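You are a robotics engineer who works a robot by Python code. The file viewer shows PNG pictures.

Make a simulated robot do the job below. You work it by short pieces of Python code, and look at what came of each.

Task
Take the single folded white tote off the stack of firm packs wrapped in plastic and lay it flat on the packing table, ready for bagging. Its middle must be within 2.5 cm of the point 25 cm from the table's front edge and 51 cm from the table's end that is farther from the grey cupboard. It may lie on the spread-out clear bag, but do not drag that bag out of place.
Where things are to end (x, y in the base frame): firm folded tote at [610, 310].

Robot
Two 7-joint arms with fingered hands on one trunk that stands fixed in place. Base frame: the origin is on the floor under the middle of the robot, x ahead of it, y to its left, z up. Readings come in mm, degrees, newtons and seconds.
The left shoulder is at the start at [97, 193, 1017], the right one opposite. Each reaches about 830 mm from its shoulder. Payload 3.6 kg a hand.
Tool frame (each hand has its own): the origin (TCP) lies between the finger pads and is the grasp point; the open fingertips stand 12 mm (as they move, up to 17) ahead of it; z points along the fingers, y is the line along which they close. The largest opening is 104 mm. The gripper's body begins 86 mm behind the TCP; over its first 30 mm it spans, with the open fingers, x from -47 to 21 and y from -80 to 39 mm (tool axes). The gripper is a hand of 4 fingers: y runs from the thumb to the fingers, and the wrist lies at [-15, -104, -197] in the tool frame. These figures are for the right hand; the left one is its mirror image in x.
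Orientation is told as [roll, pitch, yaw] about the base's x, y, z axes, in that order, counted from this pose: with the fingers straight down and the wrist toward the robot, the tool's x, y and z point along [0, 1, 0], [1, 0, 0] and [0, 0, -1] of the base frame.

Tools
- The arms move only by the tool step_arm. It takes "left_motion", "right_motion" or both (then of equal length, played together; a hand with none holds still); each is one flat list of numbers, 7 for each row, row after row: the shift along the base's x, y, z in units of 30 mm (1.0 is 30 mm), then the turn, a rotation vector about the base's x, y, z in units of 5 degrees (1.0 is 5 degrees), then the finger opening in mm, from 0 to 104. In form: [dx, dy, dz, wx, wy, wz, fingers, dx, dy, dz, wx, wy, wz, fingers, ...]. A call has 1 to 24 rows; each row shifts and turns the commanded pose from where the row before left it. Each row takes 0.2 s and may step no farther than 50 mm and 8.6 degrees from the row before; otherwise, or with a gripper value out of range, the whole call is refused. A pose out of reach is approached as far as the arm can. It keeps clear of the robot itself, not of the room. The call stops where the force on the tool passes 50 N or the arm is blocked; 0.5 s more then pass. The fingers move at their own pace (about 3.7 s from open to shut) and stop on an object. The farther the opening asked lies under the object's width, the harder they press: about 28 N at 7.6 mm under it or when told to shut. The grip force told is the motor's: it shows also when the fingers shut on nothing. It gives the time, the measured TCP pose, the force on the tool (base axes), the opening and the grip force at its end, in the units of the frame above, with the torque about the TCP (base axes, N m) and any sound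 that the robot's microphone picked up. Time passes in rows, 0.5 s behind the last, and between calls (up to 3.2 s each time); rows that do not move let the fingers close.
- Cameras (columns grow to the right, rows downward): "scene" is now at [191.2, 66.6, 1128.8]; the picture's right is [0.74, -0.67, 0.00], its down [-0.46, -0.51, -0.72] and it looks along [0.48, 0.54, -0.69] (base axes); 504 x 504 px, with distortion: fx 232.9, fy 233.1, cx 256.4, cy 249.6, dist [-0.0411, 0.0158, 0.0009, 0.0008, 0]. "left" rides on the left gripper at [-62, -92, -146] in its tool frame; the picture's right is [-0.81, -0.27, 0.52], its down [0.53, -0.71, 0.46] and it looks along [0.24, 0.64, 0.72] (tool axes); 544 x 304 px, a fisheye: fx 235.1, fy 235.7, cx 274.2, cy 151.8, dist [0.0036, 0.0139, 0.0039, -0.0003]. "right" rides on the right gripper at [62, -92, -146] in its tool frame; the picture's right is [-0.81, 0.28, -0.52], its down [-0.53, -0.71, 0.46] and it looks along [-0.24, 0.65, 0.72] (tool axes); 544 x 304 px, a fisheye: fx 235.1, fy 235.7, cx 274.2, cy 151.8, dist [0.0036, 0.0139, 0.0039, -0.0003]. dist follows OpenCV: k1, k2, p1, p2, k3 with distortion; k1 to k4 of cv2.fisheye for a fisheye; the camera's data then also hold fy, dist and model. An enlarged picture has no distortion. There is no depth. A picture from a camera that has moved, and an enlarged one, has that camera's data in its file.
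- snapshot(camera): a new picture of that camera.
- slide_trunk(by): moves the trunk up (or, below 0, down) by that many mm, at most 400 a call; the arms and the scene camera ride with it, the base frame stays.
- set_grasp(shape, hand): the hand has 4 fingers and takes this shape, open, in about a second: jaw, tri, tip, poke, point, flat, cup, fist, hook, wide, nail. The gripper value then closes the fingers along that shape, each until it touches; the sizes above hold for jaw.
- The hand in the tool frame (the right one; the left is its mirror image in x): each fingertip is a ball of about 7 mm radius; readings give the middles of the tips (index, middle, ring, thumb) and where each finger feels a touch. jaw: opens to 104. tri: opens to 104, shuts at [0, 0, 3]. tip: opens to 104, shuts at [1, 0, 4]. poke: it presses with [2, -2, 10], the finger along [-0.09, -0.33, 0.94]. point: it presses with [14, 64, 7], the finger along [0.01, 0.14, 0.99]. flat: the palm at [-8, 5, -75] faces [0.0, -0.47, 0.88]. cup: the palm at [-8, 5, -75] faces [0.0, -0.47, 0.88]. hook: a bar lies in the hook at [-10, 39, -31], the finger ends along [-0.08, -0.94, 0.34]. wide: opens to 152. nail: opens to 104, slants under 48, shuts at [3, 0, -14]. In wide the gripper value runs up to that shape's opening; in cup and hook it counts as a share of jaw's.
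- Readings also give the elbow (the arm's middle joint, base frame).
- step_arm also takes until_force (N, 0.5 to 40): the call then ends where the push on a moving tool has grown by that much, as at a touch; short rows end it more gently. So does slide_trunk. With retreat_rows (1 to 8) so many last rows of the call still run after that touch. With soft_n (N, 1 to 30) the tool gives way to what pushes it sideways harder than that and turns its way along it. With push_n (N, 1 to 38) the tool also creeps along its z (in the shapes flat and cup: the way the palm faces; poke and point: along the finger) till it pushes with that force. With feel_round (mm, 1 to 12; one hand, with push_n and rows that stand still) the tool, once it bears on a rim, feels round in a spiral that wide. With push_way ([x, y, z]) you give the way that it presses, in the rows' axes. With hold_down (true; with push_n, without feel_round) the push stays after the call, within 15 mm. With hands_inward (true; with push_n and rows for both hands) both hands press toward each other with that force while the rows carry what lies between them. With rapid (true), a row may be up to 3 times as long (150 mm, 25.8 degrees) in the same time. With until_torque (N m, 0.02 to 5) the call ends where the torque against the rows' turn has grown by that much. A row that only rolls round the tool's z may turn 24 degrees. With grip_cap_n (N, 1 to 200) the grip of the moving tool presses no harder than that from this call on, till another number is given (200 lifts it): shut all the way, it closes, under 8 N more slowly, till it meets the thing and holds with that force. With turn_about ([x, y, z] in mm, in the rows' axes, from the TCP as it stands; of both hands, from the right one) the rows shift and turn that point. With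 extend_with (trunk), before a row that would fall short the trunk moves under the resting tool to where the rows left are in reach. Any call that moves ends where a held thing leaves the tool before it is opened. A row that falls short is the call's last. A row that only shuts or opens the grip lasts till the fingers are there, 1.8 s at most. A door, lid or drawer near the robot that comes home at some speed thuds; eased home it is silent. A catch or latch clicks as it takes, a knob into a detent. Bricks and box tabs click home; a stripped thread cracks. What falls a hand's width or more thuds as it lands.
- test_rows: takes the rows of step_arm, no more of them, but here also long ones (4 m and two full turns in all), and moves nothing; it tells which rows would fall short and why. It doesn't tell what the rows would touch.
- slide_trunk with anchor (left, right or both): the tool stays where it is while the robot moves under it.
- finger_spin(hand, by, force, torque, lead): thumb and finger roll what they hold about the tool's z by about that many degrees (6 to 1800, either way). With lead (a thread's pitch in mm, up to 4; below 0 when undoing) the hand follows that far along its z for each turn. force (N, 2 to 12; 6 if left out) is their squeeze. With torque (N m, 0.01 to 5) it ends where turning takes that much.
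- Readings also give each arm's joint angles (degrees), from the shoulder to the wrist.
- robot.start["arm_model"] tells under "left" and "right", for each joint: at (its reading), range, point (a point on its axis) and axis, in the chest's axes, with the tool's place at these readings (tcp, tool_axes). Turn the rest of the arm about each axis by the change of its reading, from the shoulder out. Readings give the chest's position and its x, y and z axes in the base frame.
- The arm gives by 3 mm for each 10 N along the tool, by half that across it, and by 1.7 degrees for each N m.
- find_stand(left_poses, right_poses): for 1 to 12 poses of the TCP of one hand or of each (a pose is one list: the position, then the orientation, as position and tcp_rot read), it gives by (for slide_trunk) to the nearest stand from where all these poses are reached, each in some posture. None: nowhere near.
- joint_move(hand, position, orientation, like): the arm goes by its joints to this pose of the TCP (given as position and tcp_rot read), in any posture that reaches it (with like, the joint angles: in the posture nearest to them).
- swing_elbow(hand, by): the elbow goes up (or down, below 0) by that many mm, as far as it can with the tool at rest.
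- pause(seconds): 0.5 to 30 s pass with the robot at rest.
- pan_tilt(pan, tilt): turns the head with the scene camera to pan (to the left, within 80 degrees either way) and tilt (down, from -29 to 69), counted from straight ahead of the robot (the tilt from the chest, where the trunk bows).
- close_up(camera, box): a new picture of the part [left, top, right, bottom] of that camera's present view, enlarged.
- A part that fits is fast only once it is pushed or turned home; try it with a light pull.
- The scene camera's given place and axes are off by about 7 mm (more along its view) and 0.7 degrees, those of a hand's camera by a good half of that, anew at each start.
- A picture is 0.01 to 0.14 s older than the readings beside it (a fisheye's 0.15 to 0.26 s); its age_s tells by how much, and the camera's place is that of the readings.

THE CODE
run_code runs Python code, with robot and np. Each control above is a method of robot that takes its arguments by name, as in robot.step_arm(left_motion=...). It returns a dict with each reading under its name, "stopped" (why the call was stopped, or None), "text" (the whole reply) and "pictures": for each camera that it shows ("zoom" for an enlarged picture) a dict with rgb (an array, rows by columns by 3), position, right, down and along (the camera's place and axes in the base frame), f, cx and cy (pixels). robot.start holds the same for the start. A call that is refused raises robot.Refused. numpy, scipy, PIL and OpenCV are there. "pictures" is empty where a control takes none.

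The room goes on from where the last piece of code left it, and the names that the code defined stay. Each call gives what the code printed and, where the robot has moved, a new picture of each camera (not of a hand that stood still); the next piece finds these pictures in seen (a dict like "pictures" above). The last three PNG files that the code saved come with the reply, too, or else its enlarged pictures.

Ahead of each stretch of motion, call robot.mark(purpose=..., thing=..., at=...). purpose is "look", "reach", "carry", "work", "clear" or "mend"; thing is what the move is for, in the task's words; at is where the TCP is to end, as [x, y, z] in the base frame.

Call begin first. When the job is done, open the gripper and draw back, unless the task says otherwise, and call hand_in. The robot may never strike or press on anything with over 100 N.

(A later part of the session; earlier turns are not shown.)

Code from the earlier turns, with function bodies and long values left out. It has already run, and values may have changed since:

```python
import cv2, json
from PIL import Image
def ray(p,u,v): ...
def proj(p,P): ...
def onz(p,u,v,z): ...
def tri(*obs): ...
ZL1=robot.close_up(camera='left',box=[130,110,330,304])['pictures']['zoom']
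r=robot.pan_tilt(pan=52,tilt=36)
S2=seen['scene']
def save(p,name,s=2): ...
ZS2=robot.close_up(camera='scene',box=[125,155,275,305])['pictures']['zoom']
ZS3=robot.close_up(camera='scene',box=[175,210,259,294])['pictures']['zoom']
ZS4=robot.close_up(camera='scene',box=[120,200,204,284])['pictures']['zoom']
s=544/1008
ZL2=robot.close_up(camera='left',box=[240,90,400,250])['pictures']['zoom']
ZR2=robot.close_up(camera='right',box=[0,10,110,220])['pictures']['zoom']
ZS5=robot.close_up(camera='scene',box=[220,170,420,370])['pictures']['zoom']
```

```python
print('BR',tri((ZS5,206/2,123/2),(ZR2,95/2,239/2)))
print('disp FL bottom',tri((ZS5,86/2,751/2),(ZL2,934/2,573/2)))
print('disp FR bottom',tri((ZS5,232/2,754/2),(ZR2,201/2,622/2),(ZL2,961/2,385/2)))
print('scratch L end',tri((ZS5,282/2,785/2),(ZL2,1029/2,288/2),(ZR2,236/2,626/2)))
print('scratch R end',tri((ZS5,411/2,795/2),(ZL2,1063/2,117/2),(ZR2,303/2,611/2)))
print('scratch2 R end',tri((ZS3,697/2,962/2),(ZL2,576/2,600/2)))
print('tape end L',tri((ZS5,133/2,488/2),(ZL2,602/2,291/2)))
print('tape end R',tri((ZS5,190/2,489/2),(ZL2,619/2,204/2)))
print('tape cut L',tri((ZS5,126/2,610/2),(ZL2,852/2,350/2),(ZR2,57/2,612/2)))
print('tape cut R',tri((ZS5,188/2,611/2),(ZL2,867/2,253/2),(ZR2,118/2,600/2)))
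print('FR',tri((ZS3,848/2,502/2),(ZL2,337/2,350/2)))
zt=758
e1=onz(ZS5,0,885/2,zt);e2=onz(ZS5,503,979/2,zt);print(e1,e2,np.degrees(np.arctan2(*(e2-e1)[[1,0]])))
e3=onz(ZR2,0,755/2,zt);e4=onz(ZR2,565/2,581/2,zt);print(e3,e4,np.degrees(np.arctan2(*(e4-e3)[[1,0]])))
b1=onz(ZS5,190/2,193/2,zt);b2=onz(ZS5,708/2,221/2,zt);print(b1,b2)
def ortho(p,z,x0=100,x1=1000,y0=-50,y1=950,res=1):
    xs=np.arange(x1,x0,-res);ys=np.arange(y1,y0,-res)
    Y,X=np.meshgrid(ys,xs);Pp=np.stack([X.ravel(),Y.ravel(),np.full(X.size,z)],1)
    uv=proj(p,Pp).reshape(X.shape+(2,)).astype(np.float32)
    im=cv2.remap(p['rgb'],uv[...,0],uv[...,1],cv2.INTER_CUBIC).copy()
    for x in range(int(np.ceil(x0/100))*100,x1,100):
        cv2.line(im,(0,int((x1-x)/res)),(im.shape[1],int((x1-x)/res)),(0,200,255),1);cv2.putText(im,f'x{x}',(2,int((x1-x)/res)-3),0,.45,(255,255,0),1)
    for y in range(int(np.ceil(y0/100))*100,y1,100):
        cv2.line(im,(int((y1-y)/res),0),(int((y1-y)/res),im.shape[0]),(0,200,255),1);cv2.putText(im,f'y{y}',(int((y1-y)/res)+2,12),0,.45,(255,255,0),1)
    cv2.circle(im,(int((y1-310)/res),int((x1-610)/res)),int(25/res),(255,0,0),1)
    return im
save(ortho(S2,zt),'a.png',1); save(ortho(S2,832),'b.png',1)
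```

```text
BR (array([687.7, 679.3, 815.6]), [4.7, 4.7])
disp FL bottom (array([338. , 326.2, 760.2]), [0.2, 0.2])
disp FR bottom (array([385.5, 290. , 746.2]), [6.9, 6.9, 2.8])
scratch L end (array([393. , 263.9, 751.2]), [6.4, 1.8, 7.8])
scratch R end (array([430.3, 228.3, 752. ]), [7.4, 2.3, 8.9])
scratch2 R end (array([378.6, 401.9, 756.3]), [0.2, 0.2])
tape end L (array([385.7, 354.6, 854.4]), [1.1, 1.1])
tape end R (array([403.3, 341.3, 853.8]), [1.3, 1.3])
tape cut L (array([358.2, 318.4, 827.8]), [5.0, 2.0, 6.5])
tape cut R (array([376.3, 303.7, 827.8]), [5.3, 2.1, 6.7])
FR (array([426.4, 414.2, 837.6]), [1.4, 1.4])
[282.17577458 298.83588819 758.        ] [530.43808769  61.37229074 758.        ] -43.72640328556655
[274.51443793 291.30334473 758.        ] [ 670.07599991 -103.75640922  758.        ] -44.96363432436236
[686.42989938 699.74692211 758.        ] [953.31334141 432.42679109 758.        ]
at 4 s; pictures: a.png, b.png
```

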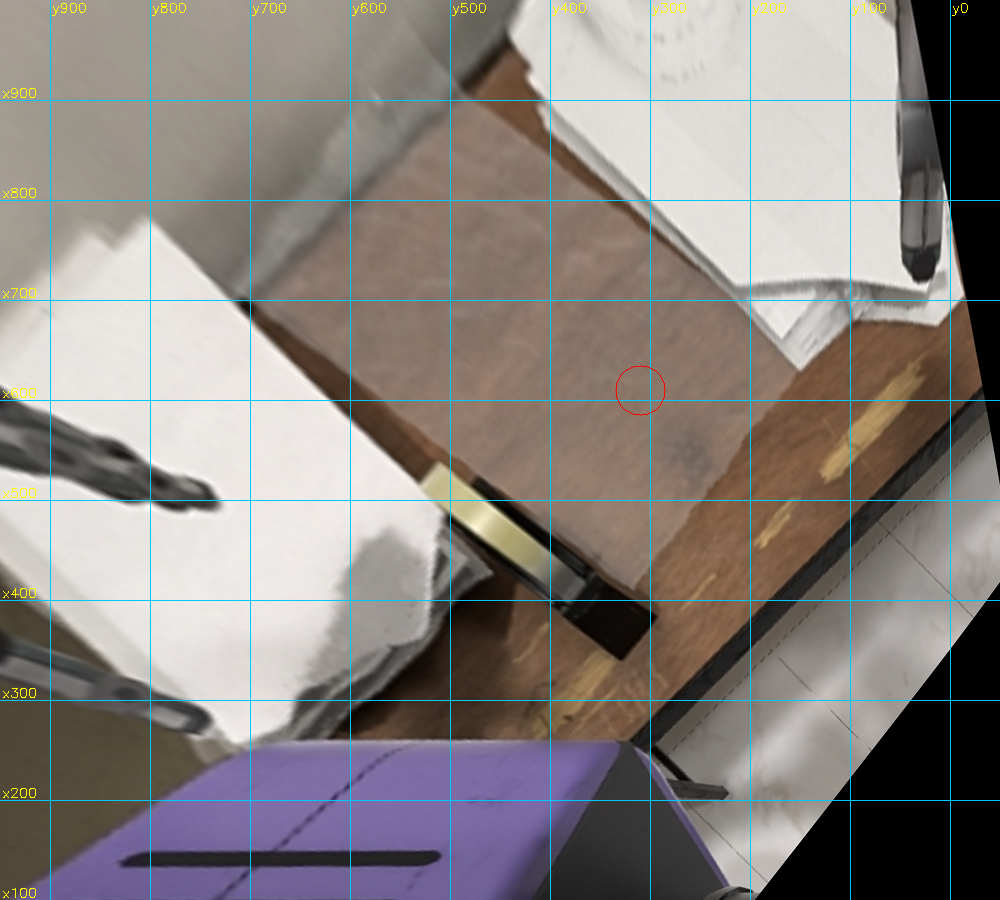

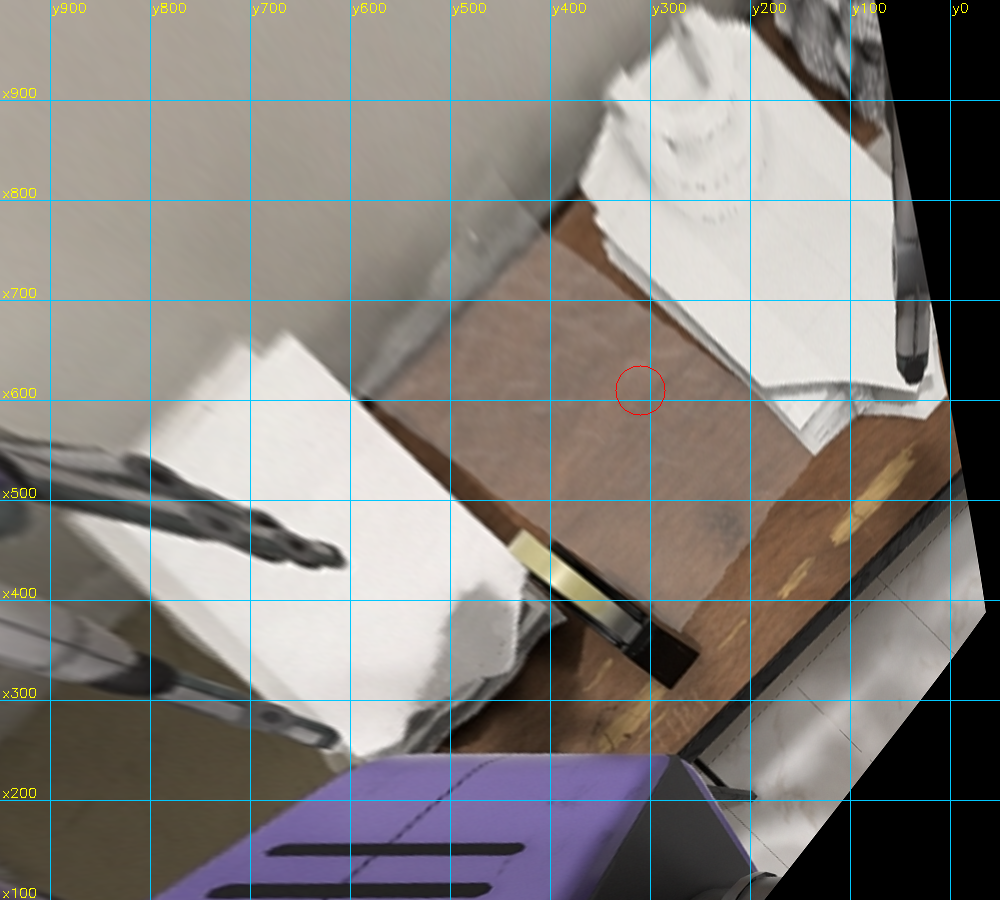

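```python
c45=np.sqrt(.5)
def uv(P):
    P=np.array(P,float); return np.array([(P[0]-P[1])*c45,(P[0]+P[1])*c45,P[2]]).round(1)
def xy(u,v,z): return np.array([(u+v)*c45,(v-u)*c45,z])
X,e=tri((ZS4,190/2,492/2),(ZL1,457*s,958*s));print('stack top FL',uv(X),e)
for nm,pt in dict(a=(750,708),b=(700,665),c=(700,580),d=(748,622),e=(672,552)).items():
    print(nm,[uv(onz(ZS3,pt[0]/2,pt[1]/2,z)) for z in (760,775,790,805)])
print('front edge')
for pt in [(555,924),(600,870),(630,840),(645,805),(660,720),(690,668),(785,525),(810,490),(868,430),(876,385),(858,300),(840,240),(835,162)]:
    print(pt,uv(onz(ZL1,pt[0]*s,pt[1]*s,830)))
ZR3=robot.close_up(camera='right',box=[8,60,48,125])['pictures']['zoom']; save(ZR3,'a.png')
ZR4=robot.close_up(camera='right',box=[15,5,60,70])['pictures']['zoom']; save(ZR4,'b.png')
ZL3=robot.close_up(camera='left',box=[190,215,290,304])['pictures']['zoom']; save(ZL3,'c.png')
```

```text
stack top FL [-284.5  633.5  815.2] [1.4, 1.4]
a [array([-19.4, 621.4, 760. ]), array([-15.4, 604.3, 775. ]), array([-11.5, 587.3, 790. ]), array([ -7.5, 570.2, 805. ])]
b [array([-32.7, 633.9, 760. ]), array([-28.2, 616.4, 775. ]), array([-23.7, 598.8, 790. ]), array([-19.2, 581.3, 805. ])]
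c [array([-38.6, 662.9, 760. ]), array([-33.9, 644.2, 775. ]), array([-29.1, 625.5, 790. ]), array([-24.4, 606.8, 805. ])]
d [array([-25.2, 649.6, 760. ]), array([-21. , 631.4, 775. ]), array([-16.8, 613.2, 790. ]), array([-12.6, 595.1, 805. ])]
e [array([-46.9, 672.2, 760. ]), array([-41.9, 653.1, 775. ]), array([-36.8, 634.1, 790. ]), array([-31.8, 615. , 805. ])]
front edge
(555, 924) [-249.6  590.2  830. ]
(600, 870) [-230.3  582.1  830. ]
(630, 840) [-218.7  576.   830. ]
(645, 805) [-208.6  575.5  830. ]
(660, 720) [-186.8  581.7  830. ]
(690, 668) [-169.4  578.2  830. ]
(785, 525) [-118.  564.  830.]
(810, 490) [-105.   559.8  830. ]
(868, 430) [-80.7 547.3 830. ]
(876, 385) [-66.  550.2 830. ]
(858, 300) [-39.1 568.3 830. ]
(840, 240) [-18.3 584.8 830. ]
(835, 162) [ 13.1 600.5 830. ]
at 4 s; pictures: a.png, b.png, c.png
```

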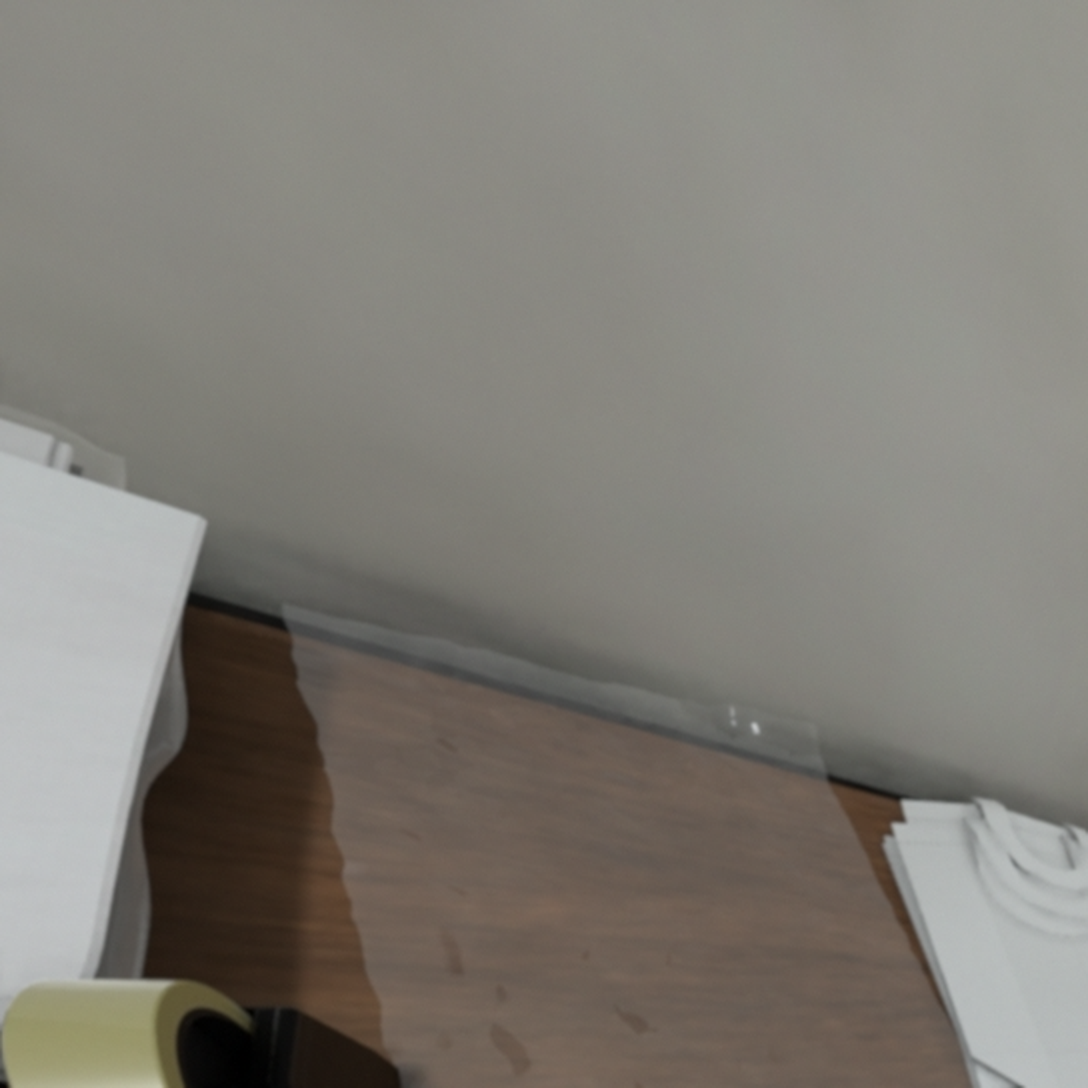

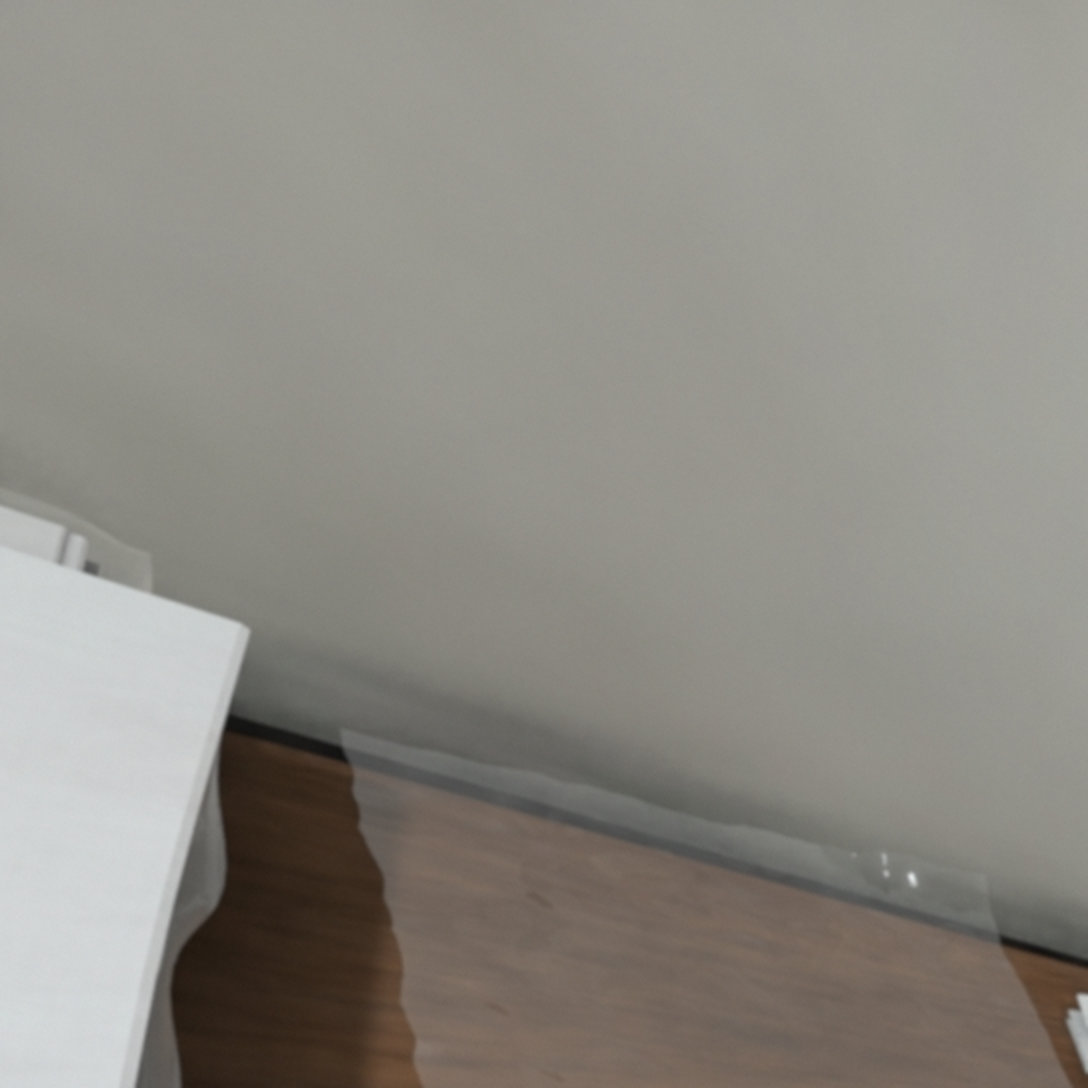

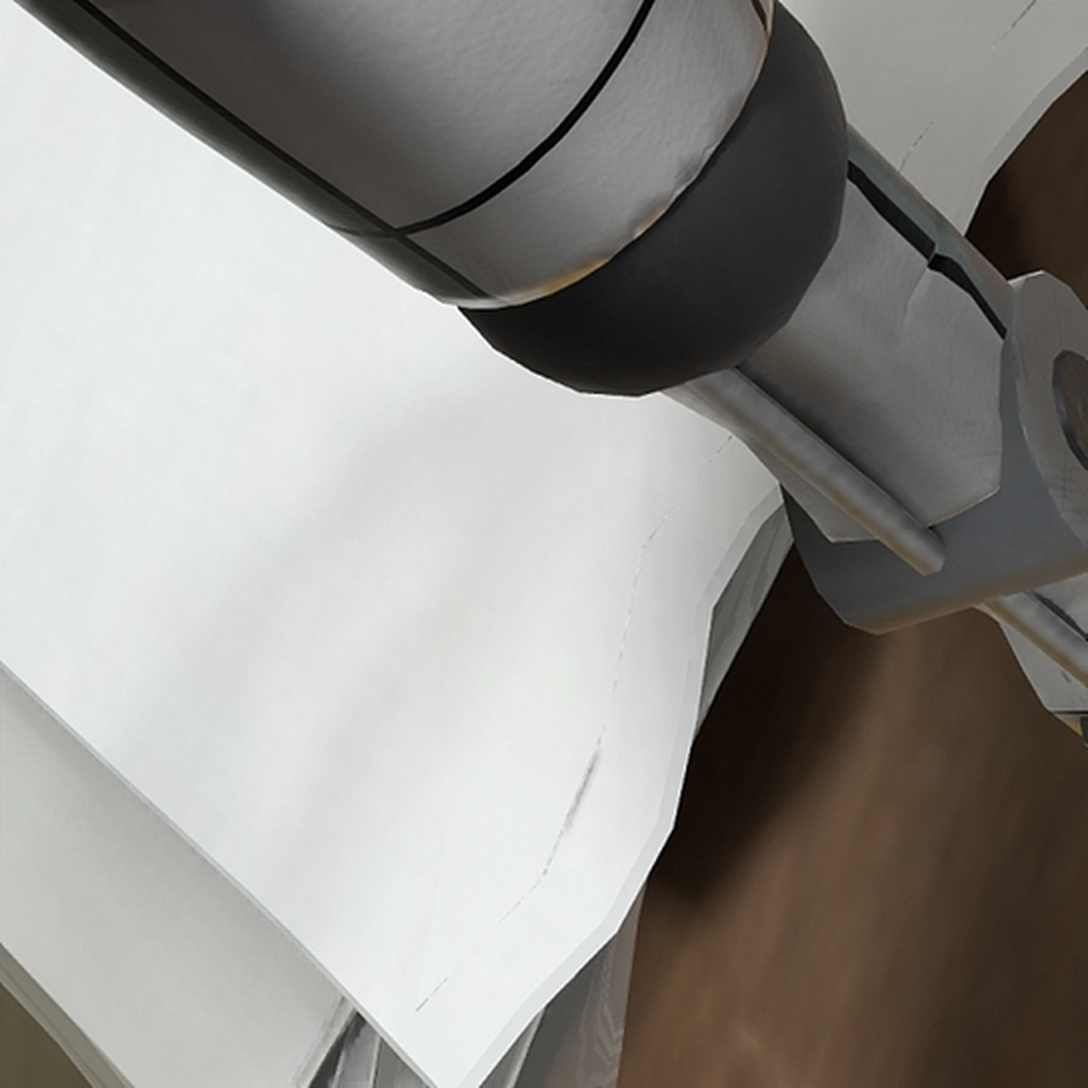

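```python
from scipy.spatial.transform import Rotation as Rot, Slerp
from scipy.optimize import least_squares
R0=np.array([[0,1,0],[1,0,0],[0,0,-1.]]).T
def Rof(rpy): return Rot.from_euler('xyz',rpy,degrees=True).as_matrix()@R0
def rpyof(R): return Rot.from_matrix(R@R0.T).as_euler('xyz',degrees=True)
AM=robot.start['arm_model']
def fk(side,q,chest):
    m=AM[side]; R=np.eye(3);t=np.zeros(3);pts=[]
    for i in range(7):
        p=np.array(m['point'][i]);a=np.array(m['axis'][i]);a=a/np.linalg.norm(a)
        pts.append(R@p+t)
        Ri=Rot.from_rotvec(a*np.radians(q[i]-m['at'][i])).as_matrix()
        t=t+R@(p-Ri@p);R=R@Ri
    C=np.array(chest[1]).T;c=np.array(chest[0])
    return C@(R@np.array(m['tcp'])+t)+c, C@R@np.array(m['tool_axes']).T, np.array([C@p+c for p in pts])
ch0=(robot.start['chest position'],robot.start['chest axes'])
p,R,pts=fk('left',AM['left']['at'],ch0);print(p,rpyof(R),pts.round())
def iks(side,P,R,chest,n=25,seed=0):
    rg=np.array(AM[side]['range']);rs=np.random.RandomState(seed);out=[]
    for k in range(n):
        q0=rs.uniform(rg[:,0],rg[:,1])
        def f(q):
            p,Rr,_=fk(side,q,chest);return np.r_[p-P,Rot.from_matrix(Rr@R.T).as_rotvec()*200]
        s_=least_squares(f,q0,bounds=(rg[:,0],rg[:,1]),max_nfev=60)
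        if s_.cost<.5: out.append((s_.x.round(),fk(side,s_.x,chest)[2][[3,5]].round()))
    out.sort(key=lambda a:a[1][0][2]);return out
for nm,P,rpy in [('pick',xy(-128,590,826),[0,-65,45]),('place',xy(195,490,778),[0,-58,48])]:
    print(nm,P)
    for q,e in iks('left',P,Rof(rpy),ch0,14): print(q,e[0],e[1],uv(e[0]),uv(e[1]))
L=[list(xy(-128,590,826))+[0,-65,45],list(xy(-128,540,826))+[0,-65,45],list(xy(-128,590,980))+[0,-95,45],list(xy(195,490,960))+[0,-95,48],list(xy(195,490,778))+[0,-58,48],list(xy(195,430,778))+[0,-58,48]]
print(robot.find_stand(left_poses=L)['text'])
print(robot.find_stand(right_poses=L)['text'])
for l in L: print(robot.find_stand(left_poses=[l])['text'],'|',robot.find_stand(right_poses=[l])['text'])
```

```text
[296.21461 425.37918 949.43268] [ 4.62756980e-03 -1.02507813e-06  3.66650329e-02] [[  97.  125. 1018.]
 [  97.  193. 1018.]
 [  68.  275.  982.]
 [  16.  480.  920.]
 [  75.  486.  996.]
 [ 192.  440. 1147.]
 [ 225.  440. 1103.]]
pick [326.68333291 507.70266889 826.        ]
[  8.  -9.  51. 138.   4.  -9.  13.] [-40. 165. 738.] [159. 361. 815.] [-145.    88.4  738. ] [-142.8  367.7  815. ]
[  6.  -8.  50. 138.  -7.  -9.  25.] [-47. 171. 740.] [159. 361. 815.] [-154.1   87.7  740. ] [-142.8  367.7  815. ]
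[ 79. -21. 112. 138.  68. -74. -83.] [292. 105. 789.] [158. 361. 815.] [132.2 280.7 789. ] [-143.5  367.   815. ]
[-17.  18.  35. 138. -69. -38. 102.] [-125.  303.  826.] [159. 361. 815.] [-302.6  125.9  826. ] [-142.8  367.7  815. ]
[-27.  31.  31. 138. 110.  54. -70.] [-123.  368.  880.] [158. 361. 815.] [-347.2  173.2  880. ] [-143.5  367.   815. ]
[ 106.   -4.  134.  138.   58. -104.  -98.] [382. 192. 887.] [158. 361. 815.] [134.4 405.9 887. ] [-143.5  367.   815. ]
[ 125.  117. -145.  138.  -63.  -90.  126.] [-31. 479. 999.] [159. 361. 815.] [-360.6  316.8  999. ] [-142.8  367.7  815. ]
place [484.36814511 208.59650045 778.        ]
[ 32.   4. -32. 121. -90. -79.  67.] [ 92. 202. 705.] [324.  53. 794.] [-77.8 207.9 705. ] [191.6 266.6 794. ]
[ 28.  -3. -27. 121. -94. -71.  67.] [ 72. 165. 707.] [324.  53. 794.] [-65.8 167.6 707. ] [191.6 266.6 794. ]
[  21.  -18.  -17.  121.   75.   53. -109.] [ 44.  86. 728.] [324.  53. 794.] [-29.7  91.9 728. ] [191.6 266.6 794. ]
[  52.   25.  -56.  121.  -74. -109.   71.] [187. 302. 738.] [324.  53. 794.] [-81.3 345.8 738. ] [191.6 266.6 794. ]
by: 0.0
by: None
by: 0.0 | by: None
by: 0.0 | by: None
by: 0.0 | by: None
by: 0.0 | by: 0.0
by: 0.0 | by: 0.0
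by: 0.0 | by: 0.0
at 4 s; pictures: scene
```

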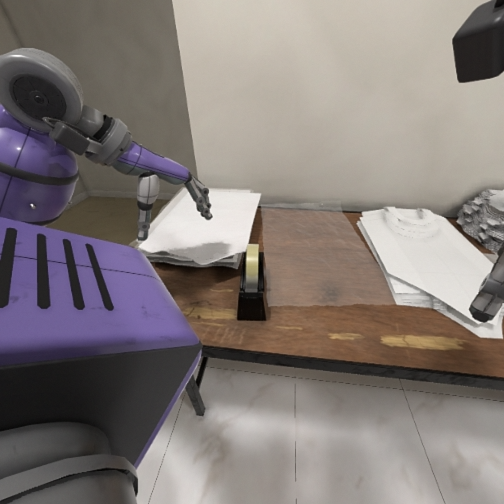

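```python
cmd=dict(P=np.array([297.2,425.7,949.2]),R=Rof([0,0,0]))
def rows_from(poses,start=None):
    P,R=(cmd['P'],cmd['R']) if start is None else start
    out=[]
    for Q,S,g in poses:
        out+=list((Q-P)/30)+list(np.degrees(Rot.from_matrix(S@R.T).as_rotvec())/5)+[float(g)]
        P,R=Q,S
    return [float(x) for x in out]
def ss(t): t=np.clip(t,0,1); return t*t*(3-2*t)
def track(poses,q,chest=ch0,side='left',pr=True):
    rg=np.array(AM[side]['range']);q=np.array(q,float)
    for P,R,g in poses:
        q0=q.copy()
        def f(q):
            p,Rr,_=fk(side,q,chest);return np.r_[p-P,Rot.from_matrix(Rr@R.T).as_rotvec()*200,(q-q0)*.02]
        s_=least_squares(f,np.clip(q0,rg[:,0]+.01,rg[:,1]-.01),bounds=(rg[:,0],rg[:,1]));q=s_.x
        pts=fk(side,q,chest)[2]
        if pr: print(uv(P).round(),rpyof(R).round(),q.round(),'err',round(np.linalg.norm(s_.fun[:6]),1),'el',uv(pts[3]).round(),'wr',uv(pts[5]).round())
    return q
np.set_printoptions(suppress=True,linewidth=200)
def approach(u,v,z,yaw,N=18):
    Pg=xy(u,v,z);ps=[]
    for i in range(1,N+1):
        t=i/N;a=ss(t)
        P=cmd['P']+(Pg-cmd['P'])*a
        ps.append((P,Rof([0,-65*ss(t*1.15),yaw*ss((t-.3)/.7)]),44))
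    return ps
for args in [(-135,535,835,42),(-145,540,835,37)]:
    ps=approach(*args)
    track(ps,AM['left']['at'])
    rw=rows_from(ps);A=np.array(rw).reshape(-1,7);print(np.linalg.norm(A[:,3:6],axis=1).max()*5)
    print(robot.test_rows(left_motion=rw)['text'])
```

```text
[-91. 511. 948.] [ 0. -1.  0.] [  -2.   60.   91.  133.   94. -104.   14.] err 0.0 el [-328.  348.  917.] wr [-178.  446. 1144.]
[-92. 512. 945.] [ 0. -3.  0.] [  -1.   58.   91.  134.   93. -103.   12.] err 0.0 el [-328.  341.  907.] wr [-184.  442. 1137.]
[-94. 513. 941.] [ 0. -6.  0.] [   0.   54.   91.  135.   93. -101.   10.] err 0.0 el [-327.  328.  892.] wr [-193.  435. 1125.]
[-96. 514. 935.] [  0. -11.   0.] [  2.  50.  91. 137.  92. -98.   6.] err 0.0 el [-323.  312.  871.] wr [-205.  427. 1110.]
[-99. 516. 928.] [  0. -16.   0.] [  4.  44.  91. 138.  91. -95.   2.] err 0.0 el [-315.  293.  846.] wr [-218.  418. 1089.]
[-102.  517.  920.] [  0. -21.   0.] [  6.  37.  90. 139.  90. -91.  -3.] err 0.0 el [-301.  272.  819.] wr [-232.  408. 1065.]
[-106.  519.  911.] [ -0. -27.   2.] [  9.  30.  90. 140.  89. -88.  -9.] err 0.0 el [-280.  249.  791.] wr [-242.  396. 1038.]
[-109.  521.  902.] [  0. -34.   5.] [ 12.  22.  90. 142.  87. -84. -14.] err 0.0 el [-251.  225.  765.] wr [-248.  382. 1008.]
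[-113.  523.  892.] [ -0. -40.   8.] [ 16.  14.  89. 143.  85. -79. -20.] err 0.0 el [-215.  202.  741.] wr [-248.  366.  977.]
[-117.  525.  883.] [ -0. -46.  13.] [ 19.   5.  89. 144.  84. -75. -27.] err 1.2 el [-175.  180.  724.] wr [-245.  353.  945.]
[-120.  527.  873.] [  0. -51.  18.] [ 23.  -3.  89. 144.  84. -69. -35.] err 3.2 el [-133.  160.  715.] wr [-238.  342.  914.]
[-124.  529.  865.] [ -0. -56.  22.] [ 26. -10.  89. 144.  84. -63. -43.] err 3.4 el [-92. 142. 712.] wr [-226.  332.  886.]
[-127.  530.  856.] [  0. -60.  27.] [ 29. -17.  88. 144.  84. -58. -51.] err 2.2 el [-55. 130. 714.] wr [-211.  324.  862.]
[-129.  532.  849.] [ -0. -63.  32.] [ 32. -22.  88. 144.  84. -54. -58.] err 0.4 el [-24. 122. 719.] wr [-195.  318.  846.]
[-132.  533.  844.] [ -0. -65.  36.] [ 15. -23.  73. 144.  87. -32. -61.] err 0.0 el [-72.  65. 738.] wr [-182.  315.  834.]
[-134.  534.  839.] [ -0. -65.  39.] [ 10. -23.  66. 144.  85. -23. -62.] err 0.0 el [-86.  49. 747.] wr [-171.  314.  828.]
[-135.  535.  836.] [ -0. -65.  41.] [  8. -23.  63. 144.  83. -18. -61.] err 0.4 el [-91.  43. 751.] wr [-164.  314.  824.]
[-135.  535.  835.] [  0. -65.  42.] [  8. -23.  62. 144.  82. -17. -61.] err 0.5 el [-93.  42. 752.] wr [-162.  313.  823.]
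7.3755008411083525
left hand would fall short: row 11, 12, 13, 14 (row 11: joint 4 at its end (1 is at the shoulder); short by 9.0 mm and 7.0 degrees; another posture of the arm reaches the last pose; with extend_with the robot looks for a place from which the rows are in reach)
left fingertips at the last pose, as now bent (base frame): [[306.0, 486.0, 886.0], [296.0, 500.0, 886.0], [282.0, 510.0, 889.0], [265.0, 457.0, 780.0]]
[-91. 511. 948.] [ 0. -1.  0.] [  -2.   60.   91.  133.   94. -104.   14.] err 0.0 el [-328.  348.  917.] wr [-178.  446. 1144.]
[-93. 512. 945.] [ 0. -3.  0.] [  -1.   58.   91.  134.   93. -103.   12.] err 0.0 el [-328.  341.  907.] wr [-184.  442. 1137.]
[-95. 513. 941.] [ 0. -6.  0.] [   0.   54.   91.  135.   93. -101.   10.] err 0.0 el [-327.  328.  892.] wr [-194.  435. 1125.]
[-98. 515. 935.] [  0. -11.   0.] [  2.  49.  91. 137.  92. -98.   6.] err 0.0 el [-323.  312.  871.] wr [-206.  427. 1110.]
[-101.  517.  928.] [  0. -16.   0.] [  4.  44.  91. 138.  91. -95.   1.] err 0.0 el [-315.  293.  846.] wr [-220.  418. 1089.]
[-105.  519.  920.] [  0. -21.   0.] [  7.  37.  90. 139.  90. -91.  -4.] err 0.0 el [-301.  272.  819.] wr [-234.  409. 1065.]
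[-109.  521.  911.] [ -0. -27.   2.] [  9.  30.  90. 140.  89. -88. -10.] err 0.0 el [-280.  250.  792.] wr [-246.  398. 1038.]
[-113.  523.  902.] [  0. -34.   4.] [ 13.  22.  90. 141.  88. -84. -15.] err 0.0 el [-252.  227.  765.] wr [-253.  385. 1008.]
[-118.  526.  892.] [  0. -40.   7.] [ 16.  14.  90. 141.  86. -80. -22.] err 0.0 el [-218.  205.  743.] wr [-256.  371.  977.]
[-122.  528.  883.] [  0. -46.  11.] [ 20.   7.  90. 142.  86. -76. -28.] err 0.0 el [-179.  186.  726.] wr [-254.  358.  946.]
[-127.  530.  873.] [ -0. -51.  15.] [ 23.  -1.  90. 142.  85. -72. -36.] err 0.0 el [-138.  170.  715.] wr [-248.  347.  916.]
[-131.  532.  865.] [  0. -56.  20.] [ 27.  -7.  91. 142.  86. -67. -43.] err 0.0 el [-99. 158. 710.] wr [-239.  338.  888.]
[-135.  535.  856.] [  0. -60.  24.] [ 30. -13.  91. 141.  86. -64. -51.] err 0.0 el [-65. 150. 710.] wr [-228.  332.  865.]
[-138.  536.  849.] [ -0. -63.  28.] [ 33. -17.  92. 141.  87. -60. -57.] err 0.0 el [-37. 144. 712.] wr [-217.  327.  846.]
[-141.  538.  844.] [  0. -65.  32.] [ 36. -20.  92. 140.  88. -58. -62.] err 0.0 el [-16. 141. 716.] wr [-207.  324.  834.]
[-143.  539.  839.] [ -0. -65.  34.] [ 37. -23.  92. 140.  86. -56. -64.] err 0.0 el [ -3. 139. 719.] wr [-199.  323.  828.]
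[-144.  540.  836.] [ -0. -65.  36.] [ 47. -23.  99. 141.  84. -63. -66.] err 0.0 el [ 31. 170. 723.] wr [-193.  322.  825.]
[-145.  540.  835.] [  0. -65.  37.] [ 50. -23. 102. 141.  83. -65. -67.] err 0.0 el [ 42. 180. 726.] wr [-191.  321.  824.]
7.078592188129313
every row is in reach
left fingertips at the last pose, as now bent (base frame): [[304.0, 495.0, 886.0], [295.0, 509.0, 886.0], [282.0, 521.0, 889.0], [260.0, 469.0, 780.0]]
at 4 s; pictures: scene
```

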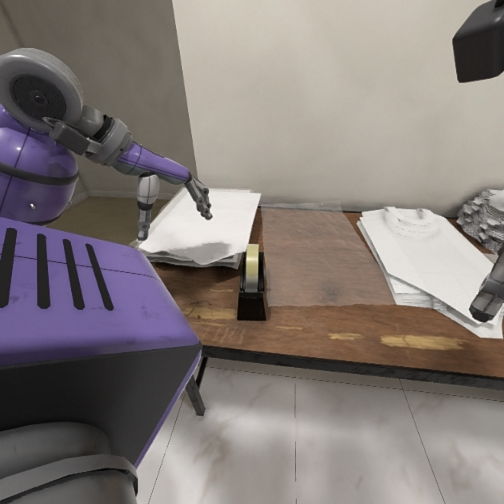

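```python
for yaw,cp,cz in [(37,-90,950),(37,-105,950),(37,-112,960),(39,-100,930)]:
    ps=approach(-145,540,835,yaw)
    ch=[ps[i] for i in (3,6,9,12,15,17)]
    ch+=[(xy(-140,598,826),Rof([0,-65,yaw]),44),(xy(-140,585,cz),Rof([0,cp,yaw]),44),(xy(-60,575,cz),Rof([0,cp,yaw]),44),(xy(40,540,cz),Rof([0,cp,yaw]),44),(xy(180,500,cz-30),Rof([0,cp,yaw+3]),44),(xy(185,495,840),Rof([0,-80,yaw+3]),44),(xy(185,495,778),Rof([0,-58,yaw+3]),44),(xy(178,430,778),Rof([0,-58,yaw+3]),44),(xy(178,400,850),Rof([0,-58,yaw+3]),44)]
    print(yaw,cp,cz,robot.test_rows(left_motion=rows_from(ch))['text'])
track(ch,AM['left']['at'])
```

```text
37 -90 950 left hand would fall short: row 10, 11, 12, 13, 14, 15 (row 10: joint 4, 6 at its end (1 is at the shoulder); short by 83.0 mm and 0.0 degrees; another posture of the arm reaches the last pose; with extend_with the robot looks for a place from which the rows are in reach)
left fingertips at the last pose, as now bent (base frame): [[437.0, 173.0, 897.0], [427.0, 187.0, 898.0], [414.0, 198.0, 900.0], [385.0, 137.0, 798.0]]
37 -105 950 left hand would fall short: row 10, 11, 12, 13, 14, 15 (row 10: joint 2, 6 at its end (1 is at the shoulder); short by 21.0 mm and 0.0 degrees; another posture of the arm reaches the last pose; with extend_with the robot looks for a place from which the rows are in reach)
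left fingertips at the last pose, as now bent (base frame): [[437.0, 173.0, 897.0], [427.0, 187.0, 898.0], [414.0, 198.0, 900.0], [385.0, 137.0, 798.0]]
37 -112 960 left hand would fall short: row 10, 11, 12, 13, 14, 15 (row 10: joint 2, 6 at its end (1 is at the shoulder); short by 19.0 mm and 0.0 degrees; another posture of the arm reaches the last pose; with extend_with the robot looks for a place from which the rows are in reach)
left fingertips at the last pose, as now bent (base frame): [[437.0, 173.0, 897.0], [427.0, 187.0, 898.0], [414.0, 198.0, 900.0], [385.0, 137.0, 798.0]]
39 -100 930 left hand would fall short: row 5, 6, 7, 9, 10, 11, 12, 13, 14, 15 (row 5: the arm would meet the robot's body; short by 5.0 mm and 3.0 degrees; another posture of the arm reaches the last pose; with extend_with the robot looks for a place from which the rows are in reach)
left fingertips at the last pose, as now bent (base frame): [[437.0, 174.0, 897.0], [426.0, 187.0, 898.0], [413.0, 198.0, 900.0], [386.0, 136.0, 798.0]]
[-98. 515. 935.] [  0. -11.   0.] [  2.  49.  91. 137.  91. -98.   6.] err 0.0 el [-323.  313.  870.] wr [-206.  427. 1110.]
[-109.  521.  911.] [  0. -27.   2.] [ 10.  30.  90. 140.  89. -88. -10.] err 0.0 el [-279.  251.  791.] wr [-246.  398. 1038.]
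[-122.  528.  883.] [ -0. -46.  12.] [ 20.   6.  90. 142.  85. -76. -28.] err 0.0 el [-176.  186.  724.] wr [-252.  357.  946.]
[-135.  535.  856.] [  0. -60.  25.] [ 31. -14.  91. 142.  85. -63. -51.] err 0.0 el [-59. 148. 710.] wr [-224.  330.  865.]
[-143.  539.  839.] [  0. -65.  36.] [ 47. -23. 100. 141.  83. -63. -66.] err 0.0 el [ 34. 172. 724.] wr [-192.  321.  828.]
[-145.  540.  835.] [  0. -65.  39.] [ 57. -23. 107. 142.  81. -69. -69.] err 0.0 el [ 67. 204. 735.] wr [-183.  320.  824.]
[-140.  598.  826.] [  0. -65.  39.] [ 61. -18. 100. 134.  72. -67. -72.] err 0.0 el [ 66. 244. 738.] wr [-178.  378.  815.]
[-140.  585.  930.] [-180.  -80. -141.] [ 73. -14. 106. 126. 104. -72. -93.] err 0.0 el [ 91. 296. 764.] wr [-173.  411.  793.]
[-60. 575. 930.] [-180.  -80. -141.] [  95.  -23.  119.  132.   97.  -89. -101.] err 0.0 el [175. 309. 850.] wr [-94. 402. 793.]
[ 40. 540. 930.] [-180.  -80. -141.] [ 124.  -23.  147.  134.   91. -115. -115.] err 15.9 el [214. 336. 977.] wr [ -5. 377. 792.]
[180. 500. 900.] [ 180.  -80. -138.] [ 124.  -23.  147.  108.   79. -115. -140.] err 128.0 el [214. 336. 978.] wr [ 89. 446. 741.]
[185. 495. 840.] [  0. -80.  42.] [ 119.  -23.  147.  116.   66. -115. -134.] err 133.3 el [211. 333. 955.] wr [ 40. 410. 735.]
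[185. 495. 778.] [  0. -58.  42.] [ 125.  -23.  147.  136.   37. -113. -124.] err 132.6 el [215. 336. 984.] wr [ -7. 375. 802.]
[178. 430. 778.] [  0. -58.  42.] [ 127.  -23.  147.  144.   29. -115. -121.] err 162.5 el [215. 337. 994.] wr [-24. 354. 832.]
[178. 400. 850.] [  0. -58.  42.] [ 134.  -23.  147.  144.   28. -115. -122.] err 189.9 el [ 216.  338. 1028.] wr [-10. 368. 849.]
at 4 s; pictures: scene
```

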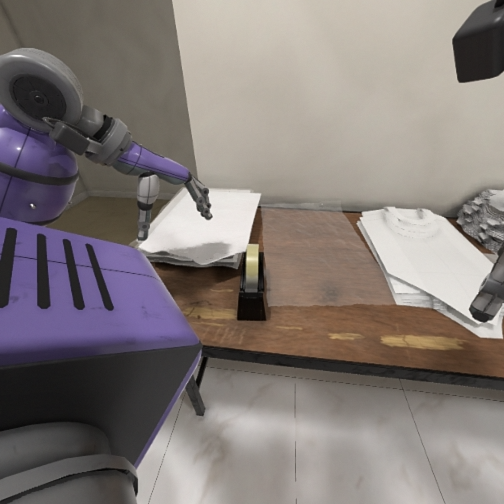

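```python
def iknear(P,R,q0,chest=ch0,side='left',w=.02):
    rg=np.array(AM[side]['range']);q0=np.array(q0,float)
    def f(q):
        p,Rr,_=fk(side,q,chest);return np.r_[p-P,Rot.from_matrix(Rr@R.T).as_rotvec()*200,(q-q0)*w]
    s_=least_squares(f,np.clip(q0,rg[:,0]+.01,rg[:,1]-.01),bounds=(rg[:,0],rg[:,1]));return s_.x,np.linalg.norm(s_.fun[:6])
qs=np.array(AM['left']['at'])
for (u,v,z,pit,yaw,like) in [(-145,535,850,-62,40,[-20,18,40,140,105,38,-70]),(-145,530,850,-60,45,[-20,25,40,140,105,45,-70])]:
    qg,e=iknear(xy(u,v,z),Rof([0,pit,yaw]),like);print(qg.round(1),e)
    for t in np.linspace(0,1,11):
        q=qs+(qg-qs)*t;p,R,pts=fk('left',q,ch0)
        print(round(t,1),uv(p).round(),rpyof(R).round(),'thumb',uv(p+R@[0,-60,2]).round(),'ring',uv(p+R@[28,60,2]).round(),'cam',uv(p+R@[-62,-92,-146]).round(),'el',uv(pts[3]).round(),'wr',uv(pts[5]).round())
    track(ch[6:],qg)
```

```text
[-30.8   9.   42.7 144.   99.6  27.6 -58.5] 9.160891992523412
0.0 [-91. 510. 949.] [ 0. -0.  0.] thumb [-134.  468.  947.] ring [-69. 572. 947.] cam [-112.  401. 1095.] el [-328.  351.  920.] wr [-176.  447. 1147.]
0.1 [-63. 517. 926.] [-3. -6. -6.] thumb [-109.  480.  917.] ring [-34. 576. 929.] cam [-113.  406. 1064.] el [-333.  328.  904.] wr [-176.  457. 1110.]
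0.2 [-38. 521. 907.] [ -4. -14. -10.] thumb [-86. 488. 891.] ring [ -5. 578. 918.] cam [-113.  408. 1031.] el [-337.  302.  890.] wr [-178.  462. 1072.]
0.3 [-19. 525. 893.] [ -5. -22. -12.] thumb [-65. 495. 868.] ring [ 14. 579. 912.] cam [-112.  407.  998.] el [-340.  275.  879.] wr [-180.  460. 1034.]
0.4 [ -6. 530. 884.] [ -5. -31. -12.] thumb [-48. 502. 851.] ring [ 23. 582. 911.] cam [-111.  403.  966.] el [-342.  246.  871.] wr [-183.  452.  997.]
0.5 [ -3. 536. 878.] [ -5. -40.  -9.] thumb [-39. 509. 838.] ring [ 20. 587. 913.] cam [-108.  397.  935.] el [-342.  215.  866.] wr [-186.  440.  962.]
0.6 [-10. 543. 874.] [ -4. -47.  -3.] thumb [-39. 517. 829.] ring [  4. 593. 916.] cam [-104.  390.  908.] el [-340.  184.  864.] wr [-189.  422.  930.]
0.7 [-28. 550. 870.] [ -4. -54.   5.] thumb [-50. 524. 820.] ring [-24. 597. 916.] cam [-101.  382.  884.] el [-336.  152.  864.] wr [-191.  400.  901.]
0.8 [-58. 554. 865.] [ -3. -59.  15.] thumb [-72. 528. 812.] ring [-65. 597. 914.] cam [-99. 375. 863.] el [-330.  120.  868.] wr [-191.  374.  876.]
0.9 [-99. 551. 856.] [ -2. -62.  27.] thumb [-107.  526.  802.] ring [-116.  589.  908.] cam [-100.  368.  845.] el [-321.   90.  874.] wr [-190.  347.  856.]
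1.0 [-148.  538.  845.] [ -0. -64.  39.] thumb [-151.  513.  791.] ring [-173.  569.  898.] cam [-105.  361.  828.] el [-310.   60.  883.] wr [-187.  318.  840.]
[-140.  598.  826.] [  0. -65.  39.] [-21.  19.  40. 134. 105.  30. -64.] err 0.0 el [-317.  126.  845.] wr [-178.  378.  815.]
[-140.  585.  930.] [-180.  -80. -141.] [-18.  28.  36. 127.  68.  60. -36.] err 0.0 el [-328.  173.  847.] wr [-173.  411.  793.]
[-60. 575. 930.] [-180.  -80. -141.] [ -6.  26.  23. 132.  67.  56. -52.] err 0.0 el [-292.  191.  800.] wr [-93. 401. 793.]
[ 40. 540. 930.] [-180.  -80. -141.] [  8.  18.   5. 134.  60.  51. -68.] err 0.0 el [-220.  192.  744.] wr [  7. 366. 793.]
[180. 500. 900.] [ 180.  -80. -138.] [ 26.   2. -16. 118.  44.  56. -78.] err 0.0 el [-93. 187. 706.] wr [156. 325. 763.]
[185. 495. 840.] [  0. -80.  42.] [ 20.  -9. -15. 122.  55.  48. -88.] err 0.0 el [-73. 120. 717.] wr [159. 284. 771.]
[185. 495. 778.] [  0. -58.  42.] [  16.  -22.  -11.  126.   77.   38. -110.] err 0.0 el [-36.  66. 739.] wr [158. 274. 794.]
[178. 430. 778.] [  0. -58.  42.] [   6.  -19.  -23.  129.   67.   47. -103.] err 0.0 el [-78.  36. 755.] wr [151. 208. 794.]
[178. 400. 850.] [  0. -58.  42.] [   4.  -23.  -35.  138.   66.   48. -118.] err 0.0 el [-66.  13. 771.] wr [151. 178. 866.]
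[-31.3  11.   38.5 144.  100.5  35.  -61.9] 22.04682798707429
0.0 [-91. 510. 949.] [ 0. -0.  0.] thumb [-134.  468.  947.] ring [-69. 572. 947.] cam [-112.  401. 1095.] el [-328.  351.  920.] wr [-176.  447. 1147.]
0.1 [-60. 517. 926.] [-3. -7. -7.] thumb [-106.  481.  917.] ring [-30. 576. 930.] cam [-111.  407. 1063.] el [-333.  328.  904.] wr [-174.  458. 1109.]
0.2 [-32. 522. 907.] [ -4. -15. -11.] thumb [-80. 490. 890.] ring [  2. 578. 919.] cam [-110.  409. 1029.] el [-337.  304.  891.] wr [-174.  463. 1070.]
0.3 [-10. 526. 894.] [ -5. -24. -13.] thumb [-56. 498. 868.] ring [ 24. 579. 914.] cam [-108.  408.  995.] el [-340.  277.  880.] wr [-176.  462. 1030.]
0.4 [  4. 531. 886.] [ -5. -33. -13.] thumb [-38. 505. 851.] ring [ 34. 582. 915.] cam [-105.  404.  962.] el [-342.  249.  873.] wr [-177.  455.  992.]
0.5 [  8. 538. 880.] [ -4. -42. -10.] thumb [-28. 513. 839.] ring [ 30. 588. 917.] cam [-100.  399.  931.] el [-343.  219.  868.] wr [-179.  442.  956.]
0.6 [ -0. 546. 876.] [ -4. -50.  -3.] thumb [-28. 521. 829.] ring [ 13. 594. 920.] cam [-96. 392. 903.] el [-341.  189.  866.] wr [-181.  423.  923.]
0.7 [-21. 554. 872.] [ -4. -56.   6.] thumb [-41. 529. 821.] ring [-19. 599. 920.] cam [-91. 384. 878.] el [-338.  158.  866.] wr [-182.  400.  894.]
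0.8 [-54. 557. 864.] [ -4. -61.  17.] thumb [-67. 533. 811.] ring [-64. 599. 915.] cam [-89. 378. 857.] el [-333.  127.  870.] wr [-182.  374.  868.]
0.9 [-99. 553. 853.] [ -3. -63.  30.] thumb [-105.  529.  798.] ring [-118.  590.  905.] cam [-91. 371. 838.] el [-326.   96.  876.] wr [-180.  345.  848.]
1.0 [-152.  537.  838.] [ -1. -64.  43.] thumb [-153.  512.  784.] ring [-179.  566.  891.] cam [-97. 363. 820.] el [-316.   67.  885.] wr [-176.  315.  831.]
[-140.  598.  826.] [  0. -65.  39.] [-23.  22.  39. 134. 105.  33. -63.] err 0.0 el [-327.  133.  857.] wr [-178.  378.  815.]
[-140.  585.  930.] [-180.  -80. -141.] [-19.  29.  35. 127.  70.  62. -37.] err 0.0 el [-333.  177.  852.] wr [-173.  411.  793.]
[-60. 575. 930.] [-180.  -80. -141.] [ -7.  28.  23. 132.  68.  58. -53.] err 0.0 el [-298.  197.  805.] wr [-93. 401. 793.]
[ 40. 540. 930.] [-180.  -80. -141.] [  8.  20.   4. 134.  61.  53. -69.] err 0.0 el [-225.  199.  747.] wr [  7. 366. 793.]
[180. 500. 900.] [ 180.  -80. -138.] [ 27.   4. -17. 118.  45.  57. -79.] err 0.0 el [-96. 193. 706.] wr [156. 325. 763.]
[185. 495. 840.] [  0. -80.  42.] [ 20.  -8. -16. 122.  56.  49. -89.] err 0.0 el [-78. 126. 715.] wr [159. 284. 771.]
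[185. 495. 778.] [  0. -58.  42.] [  17.  -19.  -13.  126.   79.   41. -111.] err 0.0 el [-45.  76. 733.] wr [158. 274. 794.]
[178. 430. 778.] [  0. -58.  42.] [   7.  -17.  -24.  129.   69.   50. -104.] err 0.0 el [-84.  45. 749.] wr [151. 208. 794.]
[178. 400. 850.] [  0. -58.  42.] [   4.  -23.  -35.  138.   66.   48. -118.] err 0.0 el [-66.  14. 770.] wr [151. 178. 866.]
at 4 s; pictures: none, as the robot has not moved
```

```python
robot.mark(purpose="reach",thing="folded white tote",at=[float(x) for x in xy(-140,598,826).round()])
r=robot.slide_trunk(by=90,anchor='left')
print(r['text'])
```

```text
time: 5.7
left_position: [296.0, 424.3, 947.4]
left_tcp_rot: [0.0, 0.0, 0.0]
left_wrist_force: [0.5, -0.1, 0.5]
left_torque: [0.01, 0.0, 0.0]
left_finger_gap: 103.6
left_gripper_force: 0.1
left_shape: jaw
left_fingertips: [[-5.6, 58.6, 2.9], [11.2, 59.0, 3.6], [27.9, 59.9, 0.3], [0.1, -59.1, 1.9]]
left_joint angles: [-6.9, 49.5, 76.3, 137.2, 81.6, -94.3, 7.5]
left_elbow: [-26.3, 447.9, 957.4]
right_position: [462.9, 39.9, 1098.1]
right_tcp_rot: [0.0, 0.0, 0.0]
right_wrist_force: [-0.2, 0.4, 0.1]
right_torque: [0.02, -0.03, -0.01]
right_finger_gap: 104.0
right_gripper_force: 0.0
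right_shape: jaw
right_fingertips: [[5.4, 57.8, 2.9], [-11.3, 59.5, 4.4], [-27.4, 58.3, -0.3], [0.2, -58.6, 2.4]]
right_joint angles: [142.1, 16.0, -73.5, 107.7, -103.0, 105.6, -92.6]
right_elbow: [369.4, -251.6, 1213.5]
trunk travel left (down, up): [-335.0, 201.0]
chest position: [64.0, -0.7, 1113.3]
chest axes: [[0.8431, 0.0, -0.5377], [0.0, 1.0, 0.0], [0.5377, 0.0, 0.8431]]
head pan, tilt: [52.0, 35.9]
at 6 s; pictures: scene, right
```

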